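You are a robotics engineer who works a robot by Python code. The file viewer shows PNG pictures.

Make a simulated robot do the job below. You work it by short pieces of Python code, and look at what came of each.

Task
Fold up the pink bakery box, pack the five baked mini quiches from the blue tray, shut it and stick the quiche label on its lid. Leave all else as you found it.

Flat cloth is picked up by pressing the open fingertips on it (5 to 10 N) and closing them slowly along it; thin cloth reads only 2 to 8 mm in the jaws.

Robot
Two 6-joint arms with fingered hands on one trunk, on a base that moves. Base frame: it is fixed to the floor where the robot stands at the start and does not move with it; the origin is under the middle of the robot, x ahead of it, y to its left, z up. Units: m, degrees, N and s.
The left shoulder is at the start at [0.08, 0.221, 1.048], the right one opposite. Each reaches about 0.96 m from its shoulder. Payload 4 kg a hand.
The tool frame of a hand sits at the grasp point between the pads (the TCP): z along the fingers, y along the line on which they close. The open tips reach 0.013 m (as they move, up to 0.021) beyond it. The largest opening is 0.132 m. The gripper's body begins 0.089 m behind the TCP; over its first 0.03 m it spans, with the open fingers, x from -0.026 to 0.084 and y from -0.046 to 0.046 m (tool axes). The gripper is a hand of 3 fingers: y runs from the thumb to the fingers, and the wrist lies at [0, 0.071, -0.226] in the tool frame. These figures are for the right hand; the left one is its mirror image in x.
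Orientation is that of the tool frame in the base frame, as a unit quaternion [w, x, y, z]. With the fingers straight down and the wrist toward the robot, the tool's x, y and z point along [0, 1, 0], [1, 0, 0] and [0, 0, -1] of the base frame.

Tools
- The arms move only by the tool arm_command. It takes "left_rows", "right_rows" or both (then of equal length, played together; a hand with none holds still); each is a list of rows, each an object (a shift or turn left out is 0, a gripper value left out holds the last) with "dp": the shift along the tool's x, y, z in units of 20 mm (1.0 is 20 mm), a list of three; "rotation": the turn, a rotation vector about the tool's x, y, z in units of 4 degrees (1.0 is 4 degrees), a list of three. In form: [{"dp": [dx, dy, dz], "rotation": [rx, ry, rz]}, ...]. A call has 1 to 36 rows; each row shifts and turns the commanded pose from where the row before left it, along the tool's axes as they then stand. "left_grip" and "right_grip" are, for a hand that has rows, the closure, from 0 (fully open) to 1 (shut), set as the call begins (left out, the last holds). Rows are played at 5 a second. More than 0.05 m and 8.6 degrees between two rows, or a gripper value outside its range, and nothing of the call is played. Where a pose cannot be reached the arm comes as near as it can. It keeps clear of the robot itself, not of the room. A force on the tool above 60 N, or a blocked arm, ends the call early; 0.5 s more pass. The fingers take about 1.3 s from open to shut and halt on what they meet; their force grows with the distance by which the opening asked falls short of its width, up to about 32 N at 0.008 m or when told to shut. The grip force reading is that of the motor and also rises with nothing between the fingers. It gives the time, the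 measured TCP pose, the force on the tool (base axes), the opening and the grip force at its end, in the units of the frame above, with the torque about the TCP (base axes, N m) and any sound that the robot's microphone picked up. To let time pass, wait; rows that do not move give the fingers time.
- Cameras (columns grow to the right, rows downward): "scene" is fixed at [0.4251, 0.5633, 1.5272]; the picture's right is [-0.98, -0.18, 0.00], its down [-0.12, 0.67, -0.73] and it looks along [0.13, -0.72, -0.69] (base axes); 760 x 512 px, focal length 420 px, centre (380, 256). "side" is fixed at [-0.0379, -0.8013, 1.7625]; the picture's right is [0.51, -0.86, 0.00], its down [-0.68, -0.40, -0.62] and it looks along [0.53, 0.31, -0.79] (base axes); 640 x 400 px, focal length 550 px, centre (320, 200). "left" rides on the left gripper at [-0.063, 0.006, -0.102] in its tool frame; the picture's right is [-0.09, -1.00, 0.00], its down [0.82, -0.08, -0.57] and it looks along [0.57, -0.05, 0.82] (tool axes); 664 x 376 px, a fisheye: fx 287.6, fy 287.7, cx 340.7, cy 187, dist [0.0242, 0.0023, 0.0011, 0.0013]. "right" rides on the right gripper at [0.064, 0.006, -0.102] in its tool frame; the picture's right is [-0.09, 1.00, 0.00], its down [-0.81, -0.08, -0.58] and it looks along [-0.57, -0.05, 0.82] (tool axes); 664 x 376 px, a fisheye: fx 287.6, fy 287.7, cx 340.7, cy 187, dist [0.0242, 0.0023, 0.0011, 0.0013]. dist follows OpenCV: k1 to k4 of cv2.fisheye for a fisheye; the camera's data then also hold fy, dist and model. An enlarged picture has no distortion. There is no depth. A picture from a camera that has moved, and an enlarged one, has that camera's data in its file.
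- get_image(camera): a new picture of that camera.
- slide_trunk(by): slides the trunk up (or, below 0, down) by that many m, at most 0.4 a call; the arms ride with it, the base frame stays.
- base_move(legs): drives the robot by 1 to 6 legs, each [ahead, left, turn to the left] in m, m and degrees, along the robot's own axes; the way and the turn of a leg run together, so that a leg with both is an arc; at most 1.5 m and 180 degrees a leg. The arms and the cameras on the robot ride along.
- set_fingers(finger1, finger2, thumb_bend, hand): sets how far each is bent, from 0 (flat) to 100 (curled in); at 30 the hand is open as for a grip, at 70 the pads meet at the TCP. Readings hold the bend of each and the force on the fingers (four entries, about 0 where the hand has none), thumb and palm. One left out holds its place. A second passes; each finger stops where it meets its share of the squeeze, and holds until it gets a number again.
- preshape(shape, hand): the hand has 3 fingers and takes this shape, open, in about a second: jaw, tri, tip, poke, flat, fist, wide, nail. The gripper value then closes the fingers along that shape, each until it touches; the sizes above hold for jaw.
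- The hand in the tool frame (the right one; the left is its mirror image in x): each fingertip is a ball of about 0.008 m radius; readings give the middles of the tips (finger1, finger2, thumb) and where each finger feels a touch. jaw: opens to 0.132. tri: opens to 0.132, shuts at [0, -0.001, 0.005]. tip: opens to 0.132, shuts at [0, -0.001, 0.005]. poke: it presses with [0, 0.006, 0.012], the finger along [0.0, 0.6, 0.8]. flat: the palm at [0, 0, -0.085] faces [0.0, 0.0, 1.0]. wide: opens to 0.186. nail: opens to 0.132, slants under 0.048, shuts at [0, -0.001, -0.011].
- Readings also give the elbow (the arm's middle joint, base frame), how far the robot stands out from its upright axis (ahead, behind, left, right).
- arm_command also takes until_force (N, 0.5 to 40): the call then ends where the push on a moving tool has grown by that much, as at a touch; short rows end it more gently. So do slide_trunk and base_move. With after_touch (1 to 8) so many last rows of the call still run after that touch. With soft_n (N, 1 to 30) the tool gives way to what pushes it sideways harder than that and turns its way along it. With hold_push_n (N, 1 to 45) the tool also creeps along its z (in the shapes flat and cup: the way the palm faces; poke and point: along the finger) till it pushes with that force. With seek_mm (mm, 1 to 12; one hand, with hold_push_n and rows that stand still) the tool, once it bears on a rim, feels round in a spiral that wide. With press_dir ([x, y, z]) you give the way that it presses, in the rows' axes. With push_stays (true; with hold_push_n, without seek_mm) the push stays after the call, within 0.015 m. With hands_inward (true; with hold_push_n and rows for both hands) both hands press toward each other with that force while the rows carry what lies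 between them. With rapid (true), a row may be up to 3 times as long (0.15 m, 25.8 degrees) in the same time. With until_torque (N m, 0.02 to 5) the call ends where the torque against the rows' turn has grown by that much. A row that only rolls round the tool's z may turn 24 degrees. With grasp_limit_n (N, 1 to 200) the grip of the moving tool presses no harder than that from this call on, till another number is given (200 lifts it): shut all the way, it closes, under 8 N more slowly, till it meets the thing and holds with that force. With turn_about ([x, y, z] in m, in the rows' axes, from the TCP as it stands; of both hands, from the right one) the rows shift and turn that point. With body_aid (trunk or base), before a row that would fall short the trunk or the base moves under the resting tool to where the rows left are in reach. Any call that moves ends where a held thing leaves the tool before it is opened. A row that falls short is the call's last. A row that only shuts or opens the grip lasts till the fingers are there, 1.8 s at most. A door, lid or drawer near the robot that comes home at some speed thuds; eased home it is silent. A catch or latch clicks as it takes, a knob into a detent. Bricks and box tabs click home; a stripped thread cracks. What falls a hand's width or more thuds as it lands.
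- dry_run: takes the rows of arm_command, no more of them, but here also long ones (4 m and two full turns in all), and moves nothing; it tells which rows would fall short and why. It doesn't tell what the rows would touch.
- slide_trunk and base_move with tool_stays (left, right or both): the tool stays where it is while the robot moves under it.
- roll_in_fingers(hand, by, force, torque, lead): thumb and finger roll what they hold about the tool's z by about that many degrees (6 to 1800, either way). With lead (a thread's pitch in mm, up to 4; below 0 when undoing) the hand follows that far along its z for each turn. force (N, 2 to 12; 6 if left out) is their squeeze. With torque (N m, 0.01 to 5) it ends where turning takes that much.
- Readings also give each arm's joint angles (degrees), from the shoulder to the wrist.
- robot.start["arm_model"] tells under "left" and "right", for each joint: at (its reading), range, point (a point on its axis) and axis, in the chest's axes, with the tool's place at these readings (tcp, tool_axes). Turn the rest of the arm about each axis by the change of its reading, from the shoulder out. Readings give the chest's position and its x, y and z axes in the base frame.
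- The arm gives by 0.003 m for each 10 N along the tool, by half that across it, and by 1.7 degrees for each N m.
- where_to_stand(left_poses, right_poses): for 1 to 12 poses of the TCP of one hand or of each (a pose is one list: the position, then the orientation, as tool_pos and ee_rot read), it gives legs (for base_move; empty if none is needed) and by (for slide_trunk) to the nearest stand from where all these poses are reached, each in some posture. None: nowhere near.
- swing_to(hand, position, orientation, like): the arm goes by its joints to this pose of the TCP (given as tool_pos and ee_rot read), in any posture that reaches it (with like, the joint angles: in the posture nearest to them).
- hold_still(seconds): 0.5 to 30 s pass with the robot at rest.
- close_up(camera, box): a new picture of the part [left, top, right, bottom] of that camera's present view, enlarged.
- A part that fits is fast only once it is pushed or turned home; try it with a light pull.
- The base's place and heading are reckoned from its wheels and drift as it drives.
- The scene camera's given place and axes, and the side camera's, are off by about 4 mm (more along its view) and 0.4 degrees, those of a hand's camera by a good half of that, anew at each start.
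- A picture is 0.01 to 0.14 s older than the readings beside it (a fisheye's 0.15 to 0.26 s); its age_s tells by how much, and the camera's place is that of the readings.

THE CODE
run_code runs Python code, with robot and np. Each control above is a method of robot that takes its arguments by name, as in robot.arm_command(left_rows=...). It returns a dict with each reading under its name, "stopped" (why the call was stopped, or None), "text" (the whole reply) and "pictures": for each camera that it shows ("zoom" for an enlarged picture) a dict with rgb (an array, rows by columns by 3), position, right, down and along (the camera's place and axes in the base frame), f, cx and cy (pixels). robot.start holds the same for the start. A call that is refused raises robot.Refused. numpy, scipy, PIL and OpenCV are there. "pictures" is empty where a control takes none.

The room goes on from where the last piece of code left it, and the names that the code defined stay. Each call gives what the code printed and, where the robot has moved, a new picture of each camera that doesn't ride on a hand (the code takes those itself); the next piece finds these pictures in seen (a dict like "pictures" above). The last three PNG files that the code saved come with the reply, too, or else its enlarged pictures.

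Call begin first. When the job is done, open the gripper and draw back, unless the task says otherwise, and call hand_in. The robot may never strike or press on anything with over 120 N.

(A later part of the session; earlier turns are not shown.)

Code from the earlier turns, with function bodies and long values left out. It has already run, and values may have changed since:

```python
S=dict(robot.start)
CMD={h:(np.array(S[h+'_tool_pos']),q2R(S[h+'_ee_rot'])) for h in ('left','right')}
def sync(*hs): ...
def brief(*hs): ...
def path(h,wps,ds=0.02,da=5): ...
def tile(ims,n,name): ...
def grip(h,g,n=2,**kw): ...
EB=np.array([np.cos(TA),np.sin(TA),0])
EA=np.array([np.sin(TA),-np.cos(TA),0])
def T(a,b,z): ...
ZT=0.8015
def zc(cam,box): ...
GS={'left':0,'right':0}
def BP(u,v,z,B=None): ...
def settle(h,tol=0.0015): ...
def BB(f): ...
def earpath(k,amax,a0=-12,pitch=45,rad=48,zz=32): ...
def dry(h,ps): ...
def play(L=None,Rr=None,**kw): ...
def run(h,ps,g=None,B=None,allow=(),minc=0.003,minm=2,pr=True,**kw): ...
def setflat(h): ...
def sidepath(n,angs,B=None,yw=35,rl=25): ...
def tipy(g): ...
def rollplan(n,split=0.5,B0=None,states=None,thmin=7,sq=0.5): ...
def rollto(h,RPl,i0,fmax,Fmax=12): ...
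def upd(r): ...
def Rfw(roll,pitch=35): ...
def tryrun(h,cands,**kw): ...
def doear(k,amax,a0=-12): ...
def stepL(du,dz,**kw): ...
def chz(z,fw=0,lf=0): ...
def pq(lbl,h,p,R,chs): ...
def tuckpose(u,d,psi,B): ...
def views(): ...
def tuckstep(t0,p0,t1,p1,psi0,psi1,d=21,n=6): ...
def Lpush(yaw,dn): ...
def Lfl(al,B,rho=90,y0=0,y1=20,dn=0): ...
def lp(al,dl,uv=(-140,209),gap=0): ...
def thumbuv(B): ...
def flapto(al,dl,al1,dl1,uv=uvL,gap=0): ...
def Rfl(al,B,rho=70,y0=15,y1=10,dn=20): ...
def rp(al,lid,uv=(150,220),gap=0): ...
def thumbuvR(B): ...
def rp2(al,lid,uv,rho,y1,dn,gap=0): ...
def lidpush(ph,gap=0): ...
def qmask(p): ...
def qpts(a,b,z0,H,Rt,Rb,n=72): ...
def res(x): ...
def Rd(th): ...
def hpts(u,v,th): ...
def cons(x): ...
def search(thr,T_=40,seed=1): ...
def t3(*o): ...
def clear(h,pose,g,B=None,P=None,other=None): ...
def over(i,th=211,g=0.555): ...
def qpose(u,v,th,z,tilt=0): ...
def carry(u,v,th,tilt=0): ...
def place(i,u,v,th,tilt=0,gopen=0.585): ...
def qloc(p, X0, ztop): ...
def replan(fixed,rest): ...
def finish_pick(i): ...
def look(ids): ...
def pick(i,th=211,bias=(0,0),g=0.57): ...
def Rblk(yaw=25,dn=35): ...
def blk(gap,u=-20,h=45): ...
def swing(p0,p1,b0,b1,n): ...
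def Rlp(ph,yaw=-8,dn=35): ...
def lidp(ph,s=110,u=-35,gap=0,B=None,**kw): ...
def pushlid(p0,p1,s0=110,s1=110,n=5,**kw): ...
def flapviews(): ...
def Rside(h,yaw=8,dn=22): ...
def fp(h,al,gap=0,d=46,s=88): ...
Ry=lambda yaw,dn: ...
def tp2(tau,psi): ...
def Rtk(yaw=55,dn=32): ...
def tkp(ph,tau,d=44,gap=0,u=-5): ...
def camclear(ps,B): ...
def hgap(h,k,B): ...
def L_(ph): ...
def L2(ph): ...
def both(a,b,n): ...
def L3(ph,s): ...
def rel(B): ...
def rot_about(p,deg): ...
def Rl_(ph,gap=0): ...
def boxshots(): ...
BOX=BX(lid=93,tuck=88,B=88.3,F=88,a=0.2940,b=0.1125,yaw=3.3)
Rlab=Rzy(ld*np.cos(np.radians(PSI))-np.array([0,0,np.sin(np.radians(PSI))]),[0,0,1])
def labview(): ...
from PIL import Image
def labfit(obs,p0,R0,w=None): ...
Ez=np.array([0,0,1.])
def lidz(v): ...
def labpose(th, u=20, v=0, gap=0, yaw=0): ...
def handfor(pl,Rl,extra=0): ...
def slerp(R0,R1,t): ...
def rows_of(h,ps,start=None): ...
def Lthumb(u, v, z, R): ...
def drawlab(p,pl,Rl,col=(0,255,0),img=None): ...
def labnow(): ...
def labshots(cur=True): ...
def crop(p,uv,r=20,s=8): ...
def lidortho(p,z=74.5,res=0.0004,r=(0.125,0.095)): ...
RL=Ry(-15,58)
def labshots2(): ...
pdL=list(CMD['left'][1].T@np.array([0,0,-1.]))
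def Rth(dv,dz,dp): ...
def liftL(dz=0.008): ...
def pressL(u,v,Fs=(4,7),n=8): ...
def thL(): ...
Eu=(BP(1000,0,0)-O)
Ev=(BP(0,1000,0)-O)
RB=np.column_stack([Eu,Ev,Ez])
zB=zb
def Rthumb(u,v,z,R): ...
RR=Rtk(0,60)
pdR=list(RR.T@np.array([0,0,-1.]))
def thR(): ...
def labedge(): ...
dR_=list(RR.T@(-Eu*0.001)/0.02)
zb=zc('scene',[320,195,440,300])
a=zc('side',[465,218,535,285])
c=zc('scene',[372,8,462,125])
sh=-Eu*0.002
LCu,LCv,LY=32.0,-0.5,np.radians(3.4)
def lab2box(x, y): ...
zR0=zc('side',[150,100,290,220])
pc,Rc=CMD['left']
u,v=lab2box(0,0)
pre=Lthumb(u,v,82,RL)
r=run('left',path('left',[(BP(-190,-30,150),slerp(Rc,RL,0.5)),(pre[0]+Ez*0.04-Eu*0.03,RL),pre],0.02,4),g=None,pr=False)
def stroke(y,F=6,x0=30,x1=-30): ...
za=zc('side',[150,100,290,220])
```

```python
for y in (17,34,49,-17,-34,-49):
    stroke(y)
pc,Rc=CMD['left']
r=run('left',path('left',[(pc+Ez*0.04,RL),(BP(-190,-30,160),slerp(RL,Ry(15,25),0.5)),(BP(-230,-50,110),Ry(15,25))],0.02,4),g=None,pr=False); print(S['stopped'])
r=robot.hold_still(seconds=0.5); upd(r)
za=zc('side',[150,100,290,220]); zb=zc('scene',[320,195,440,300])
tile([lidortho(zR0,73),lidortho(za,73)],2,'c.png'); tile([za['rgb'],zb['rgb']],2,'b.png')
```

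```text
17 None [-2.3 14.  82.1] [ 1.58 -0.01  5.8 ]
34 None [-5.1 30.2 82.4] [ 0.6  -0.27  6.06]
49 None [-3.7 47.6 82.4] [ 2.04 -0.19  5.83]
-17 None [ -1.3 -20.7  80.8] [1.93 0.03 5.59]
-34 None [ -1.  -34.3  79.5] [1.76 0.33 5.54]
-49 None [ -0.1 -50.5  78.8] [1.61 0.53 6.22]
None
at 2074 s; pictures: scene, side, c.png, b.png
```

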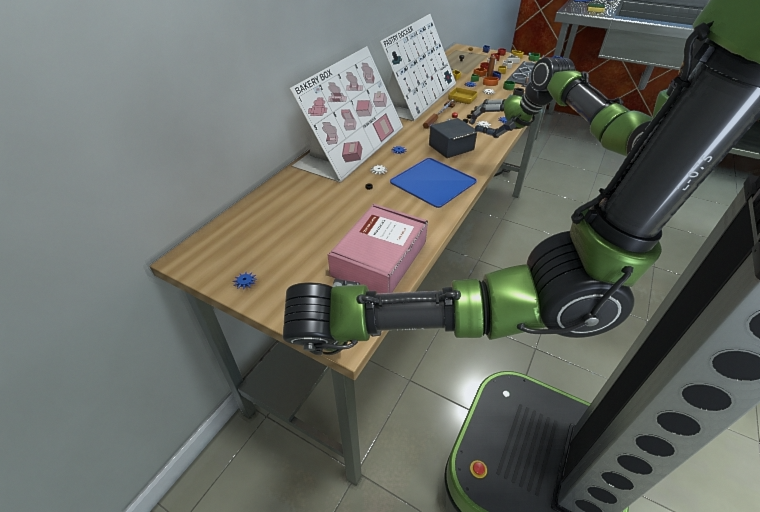

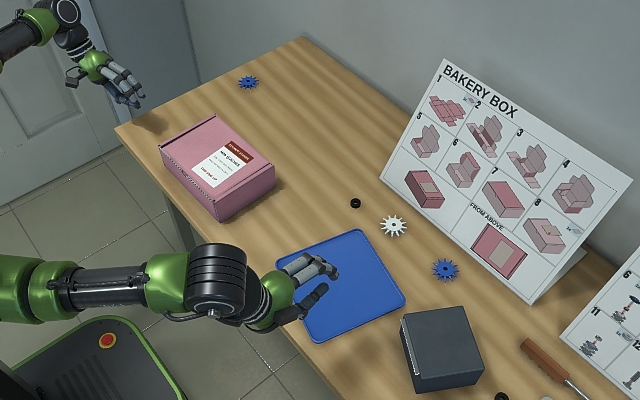

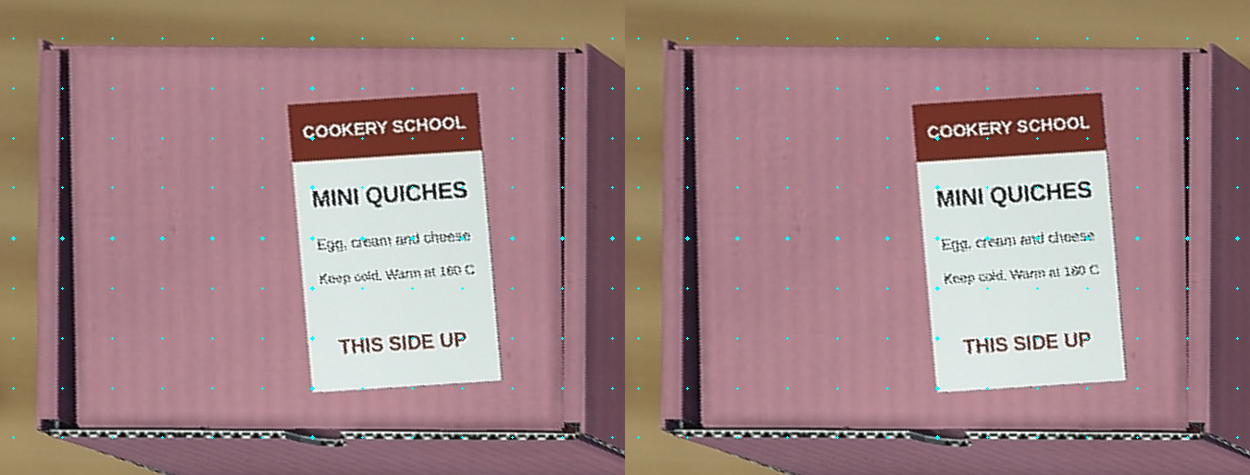

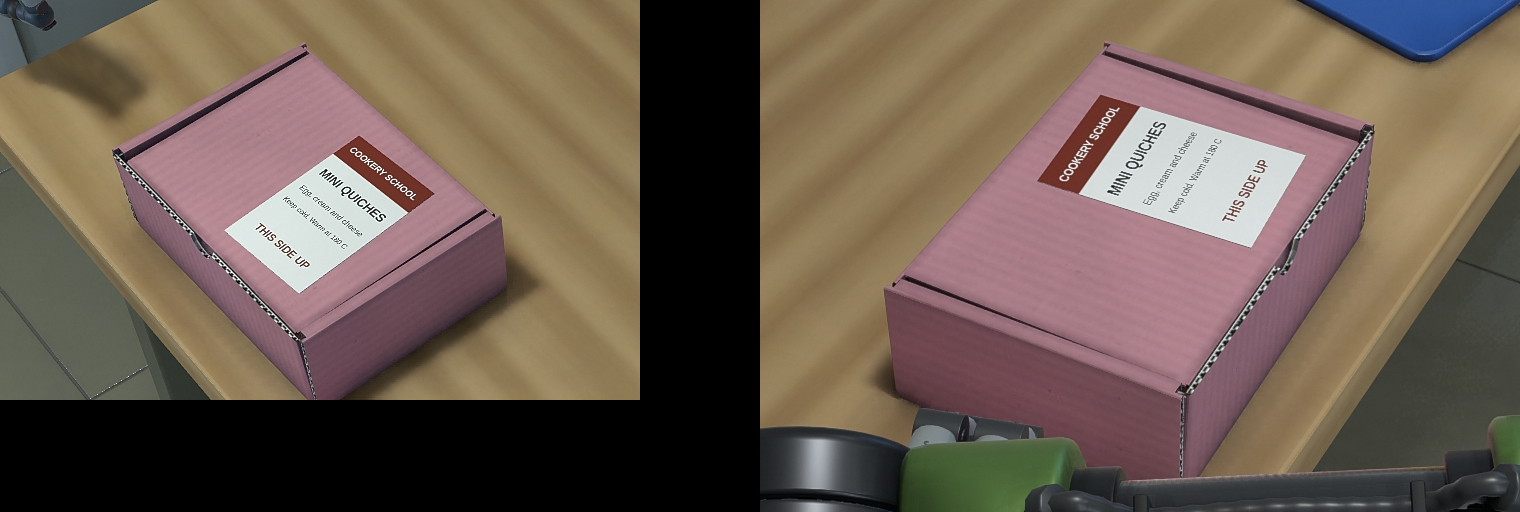

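```python
zR1=za
pc,Rc=CMD['left']
pre=Lthumb(-19,0,80,RL)
r=run('left',path('left',[(BP(-190,-30,150),slerp(Rc,RL,0.5)),(pre[0]+Ez*0.04-Eu*0.03,RL),pre],0.02,4),g=None,pr=False,allow=('lid',)); print(S['stopped'])
settle('left',0.001)
play(L=path('left',[Lthumb(-19,0,66,RL)],0.001,3),until_force=1.5)
r=robot.arm_command(left_rows=[{'dp':[0,0,0]}]*5,hold_push_n=2.5,press_dir=pdL); upd(r)
print(thL(),np.round(RB.T@np.array(r['left_mean force']),2))
dl=list(RL.T@(Eu*0.001)/0.02)
for i in range(7):
    r=robot.arm_command(left_rows=[{'dp':dl}]*2+[{'dp':[0,0,0]}]*3,hold_push_n=2.5,press_dir=pdL); upd(r)
    F=RB.T@np.array(r['left_mean force']); print(thL(),np.round(F,2),r['left_finger forces'][4])
    if F[0]<-3.0: break
# back off along the lid before lifting so the nail cannot hook the edge
r=robot.arm_command(left_rows=[{'dp':list(RL.T@(-Eu*0.0015+Ez*0.0004)/0.02)}]*4); upd(r)
liftL(0.012)
pc,Rc=CMD['left']
r=run('left',path('left',[(pc+Ez*0.04,RL),(BP(-190,-30,160),slerp(RL,Ry(15,25),0.5)),(BP(-230,-50,130),Ry(15,25))],0.02,4),g=None,pr=False); print(S['stopped'])
r=robot.hold_still(seconds=0.5); upd(r)
za=zc('side',[150,100,290,220]); zb=zc('scene',[320,195,440,300])
tile([lidortho(zR1,73),lidortho(za,73)],2,'c.png'); tile([za['rgb'],zb['rgb']],2,'b.png')
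```

```text
None
[-17.7  -2.9  81.1] [-0.23  0.64  1.75]
[-19.1  -5.3  80.1] [-0.98 -0.5   3.07] 2.6
[-16.9  -4.7  81. ] [-1.45 -0.06  3.  ] 2.8
[-15.5  -5.2  80.2] [-0.89 -0.42  2.81] 2.1
[-14.   -3.5  79.3] [-1.87 -0.54  2.14] 2.1
[-12.6  -3.4  80.8] [-1.87 -0.37  2.34] 3.1
[-9.6 -4.3 81.1] [-2.01 -0.13  3.52] 5.0
[-6.2 -3.7 80.8] [-2.05  0.15  2.59] 2.9
None
at 2100 s; pictures: scene, side, c.png, b.png
```

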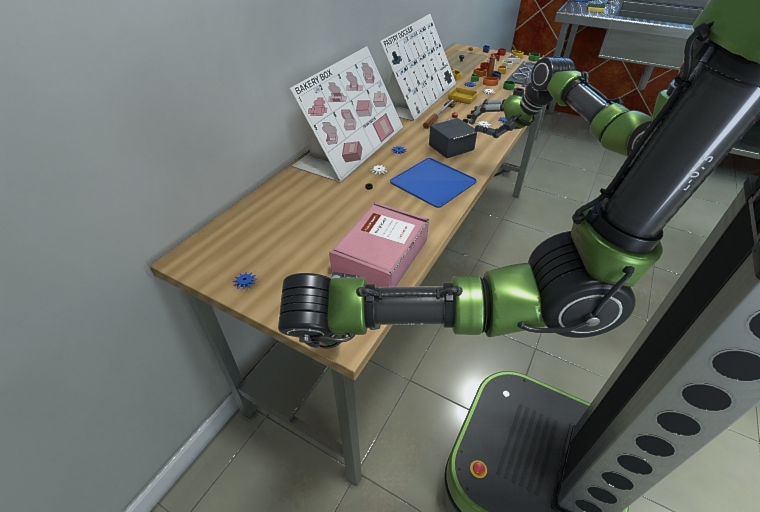

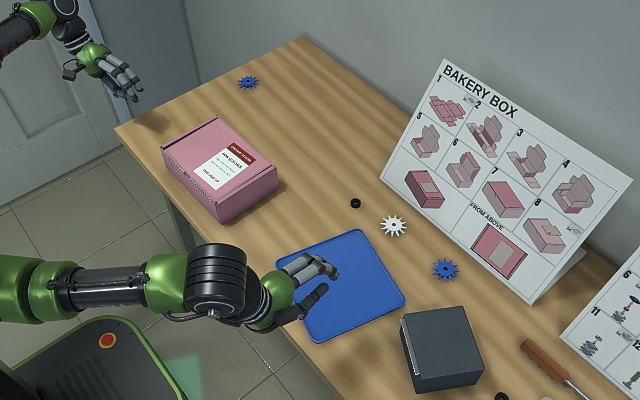

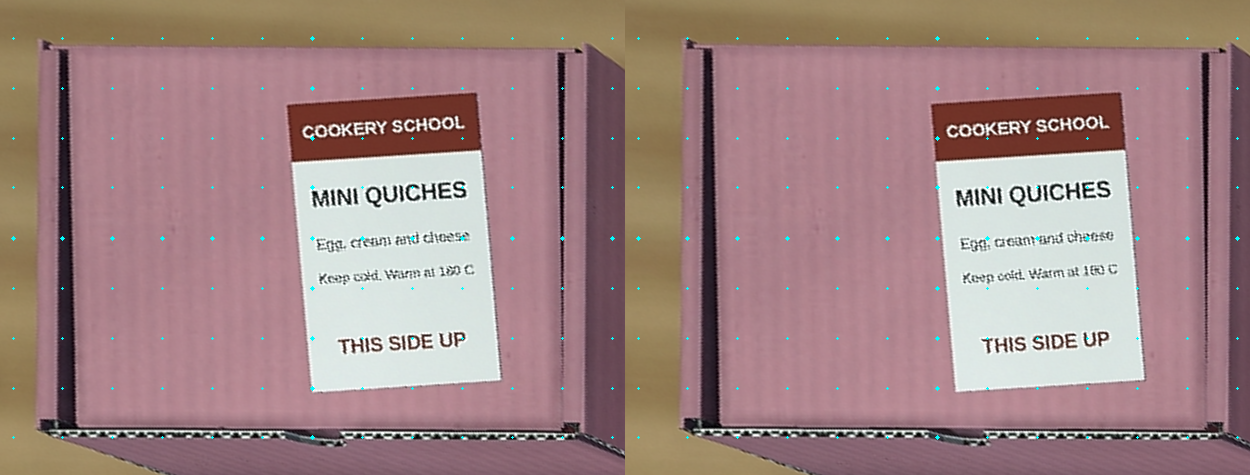

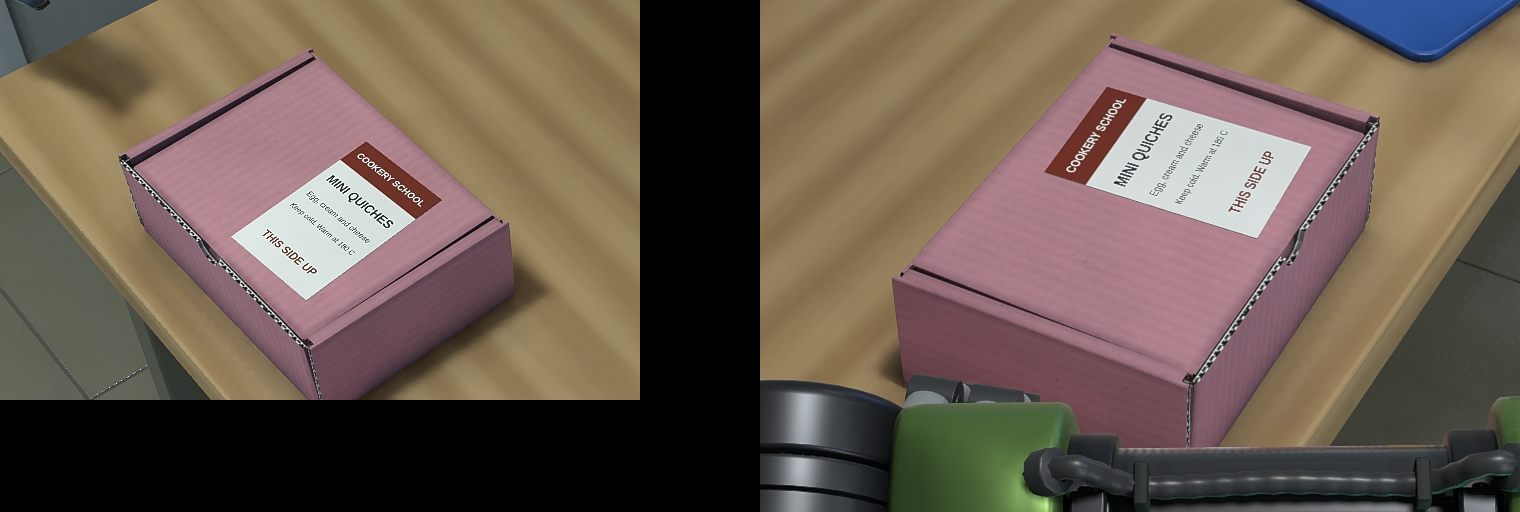

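```python
sh=Eu*0.0076
BOX['a']+=sh@EA; BOX['b']+=sh@EB; O=BP(0,0,0)
pc,Rc=CMD['left']
r=run('left',path('left',[(pc+Ez*0.07-Eu*0.05-Ev*0.04,Rc)],0.02,4),g=None); print(S['stopped'])
pc,Rc=CMD['right']
r=run('right',path('right',[(T(0.85,0.0,ZT+0.24),Rlab)],0.02,4),g=None); print(S['stopped'])
grip('left',0.0,6); grip('right',0.0,6); GS['left']=GS['right']=0.0
r=robot.hold_still(seconds=25); upd(r); brief('left','right')
now={c:robot.get_image(camera=c)['pictures'][c] for c in ('scene','side')}
st=robot.start['pictures']; print(st.keys())
tile([st['side']['rgb'],now['side']['rgb']],2,'a.png'); tile([st['scene']['rgb'],now['scene']['rgb']],2,'b.png')
za=zc('side',[150,105,290,230]); zb=zc('scene',[320,195,440,300]); tile([za['rgb'],zb['rgb']],2,'c.png')
```

```text
left worst margin 9.4 end q [  36.    1.   98.   24. -106. -103.] min elbow z 1.148 min wrist z 1.106 min|q5| 94
   n=5 maxdq=3 near: {}
None
right worst margin 31.8 end q [ 49. -14. 115.  10. -70. -19.] min elbow z 1.149 min wrist z 1.161 min|q5| 70
   n=10 maxdq=3 near: {}
None
left p [0.5532 0.1057 1.0019] err mm [ 2.5  1.8 -1. ] aerr 0.3 F [0.0, 0.9, -0.1] w 0.1321 ff [0.0, 0.0, 0.0, 0.1, 0.0, 0.0] q [36.0, 1.1, 0.0, 97.5, 24.3, -105.8, -103.8]
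right p [ 0.2658 -0.6627  1.0386] err mm [-0.3 -1.6 -2.9] aerr 0.5 F [-0.1, -0.9, 0.4] w 0.1316 ff [0.0, 0.0, 0.0, 0.1, 0.0, 0.1] q [49.9, -14.6, 0.0, 115.3, 11.0, -70.7, -20.0]
dict_keys(['scene', 'right', 'left', 'side'])
at 2134 s; pictures: scene, side, a.png, b.png, c.png
```

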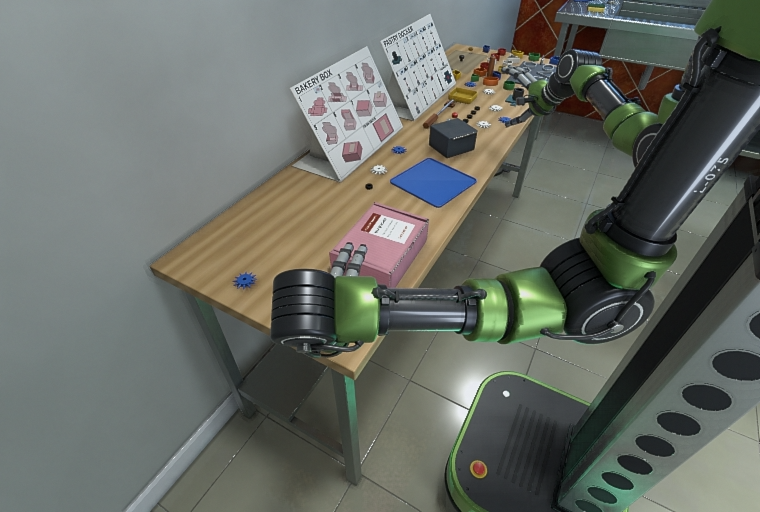

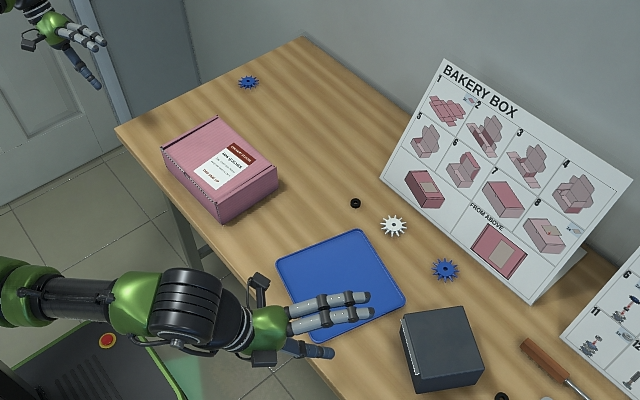

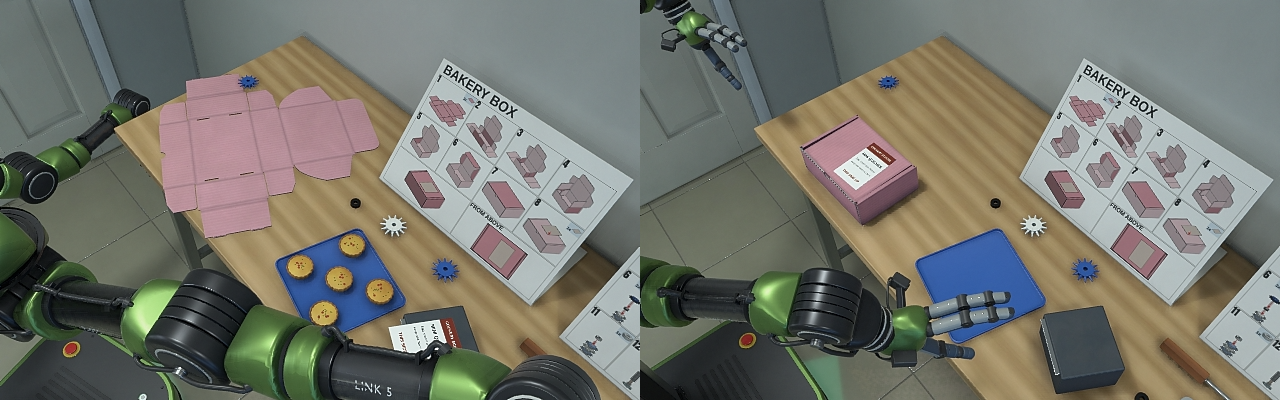

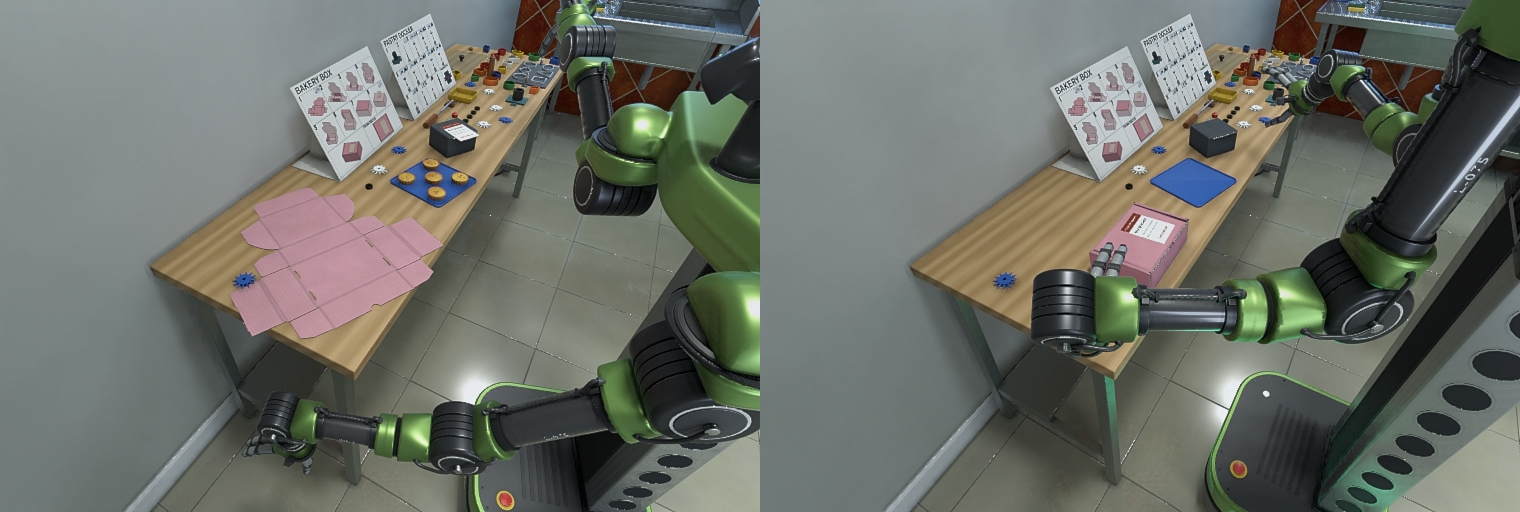

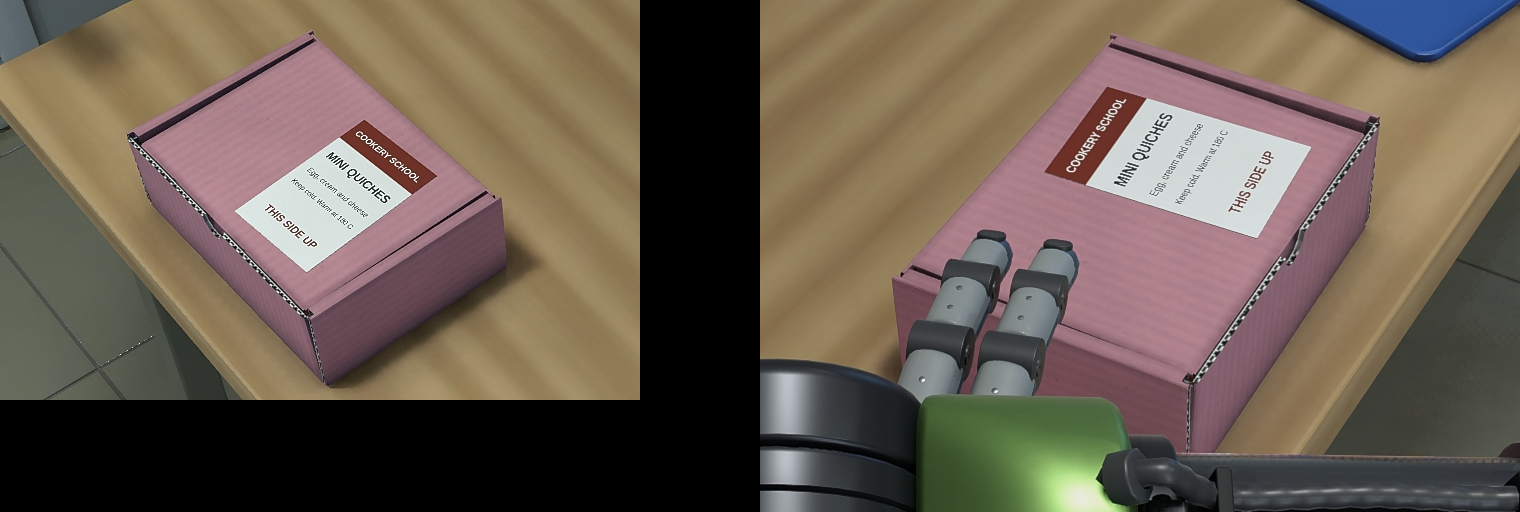

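Request:
hand_in()

```text
Handed in.
```

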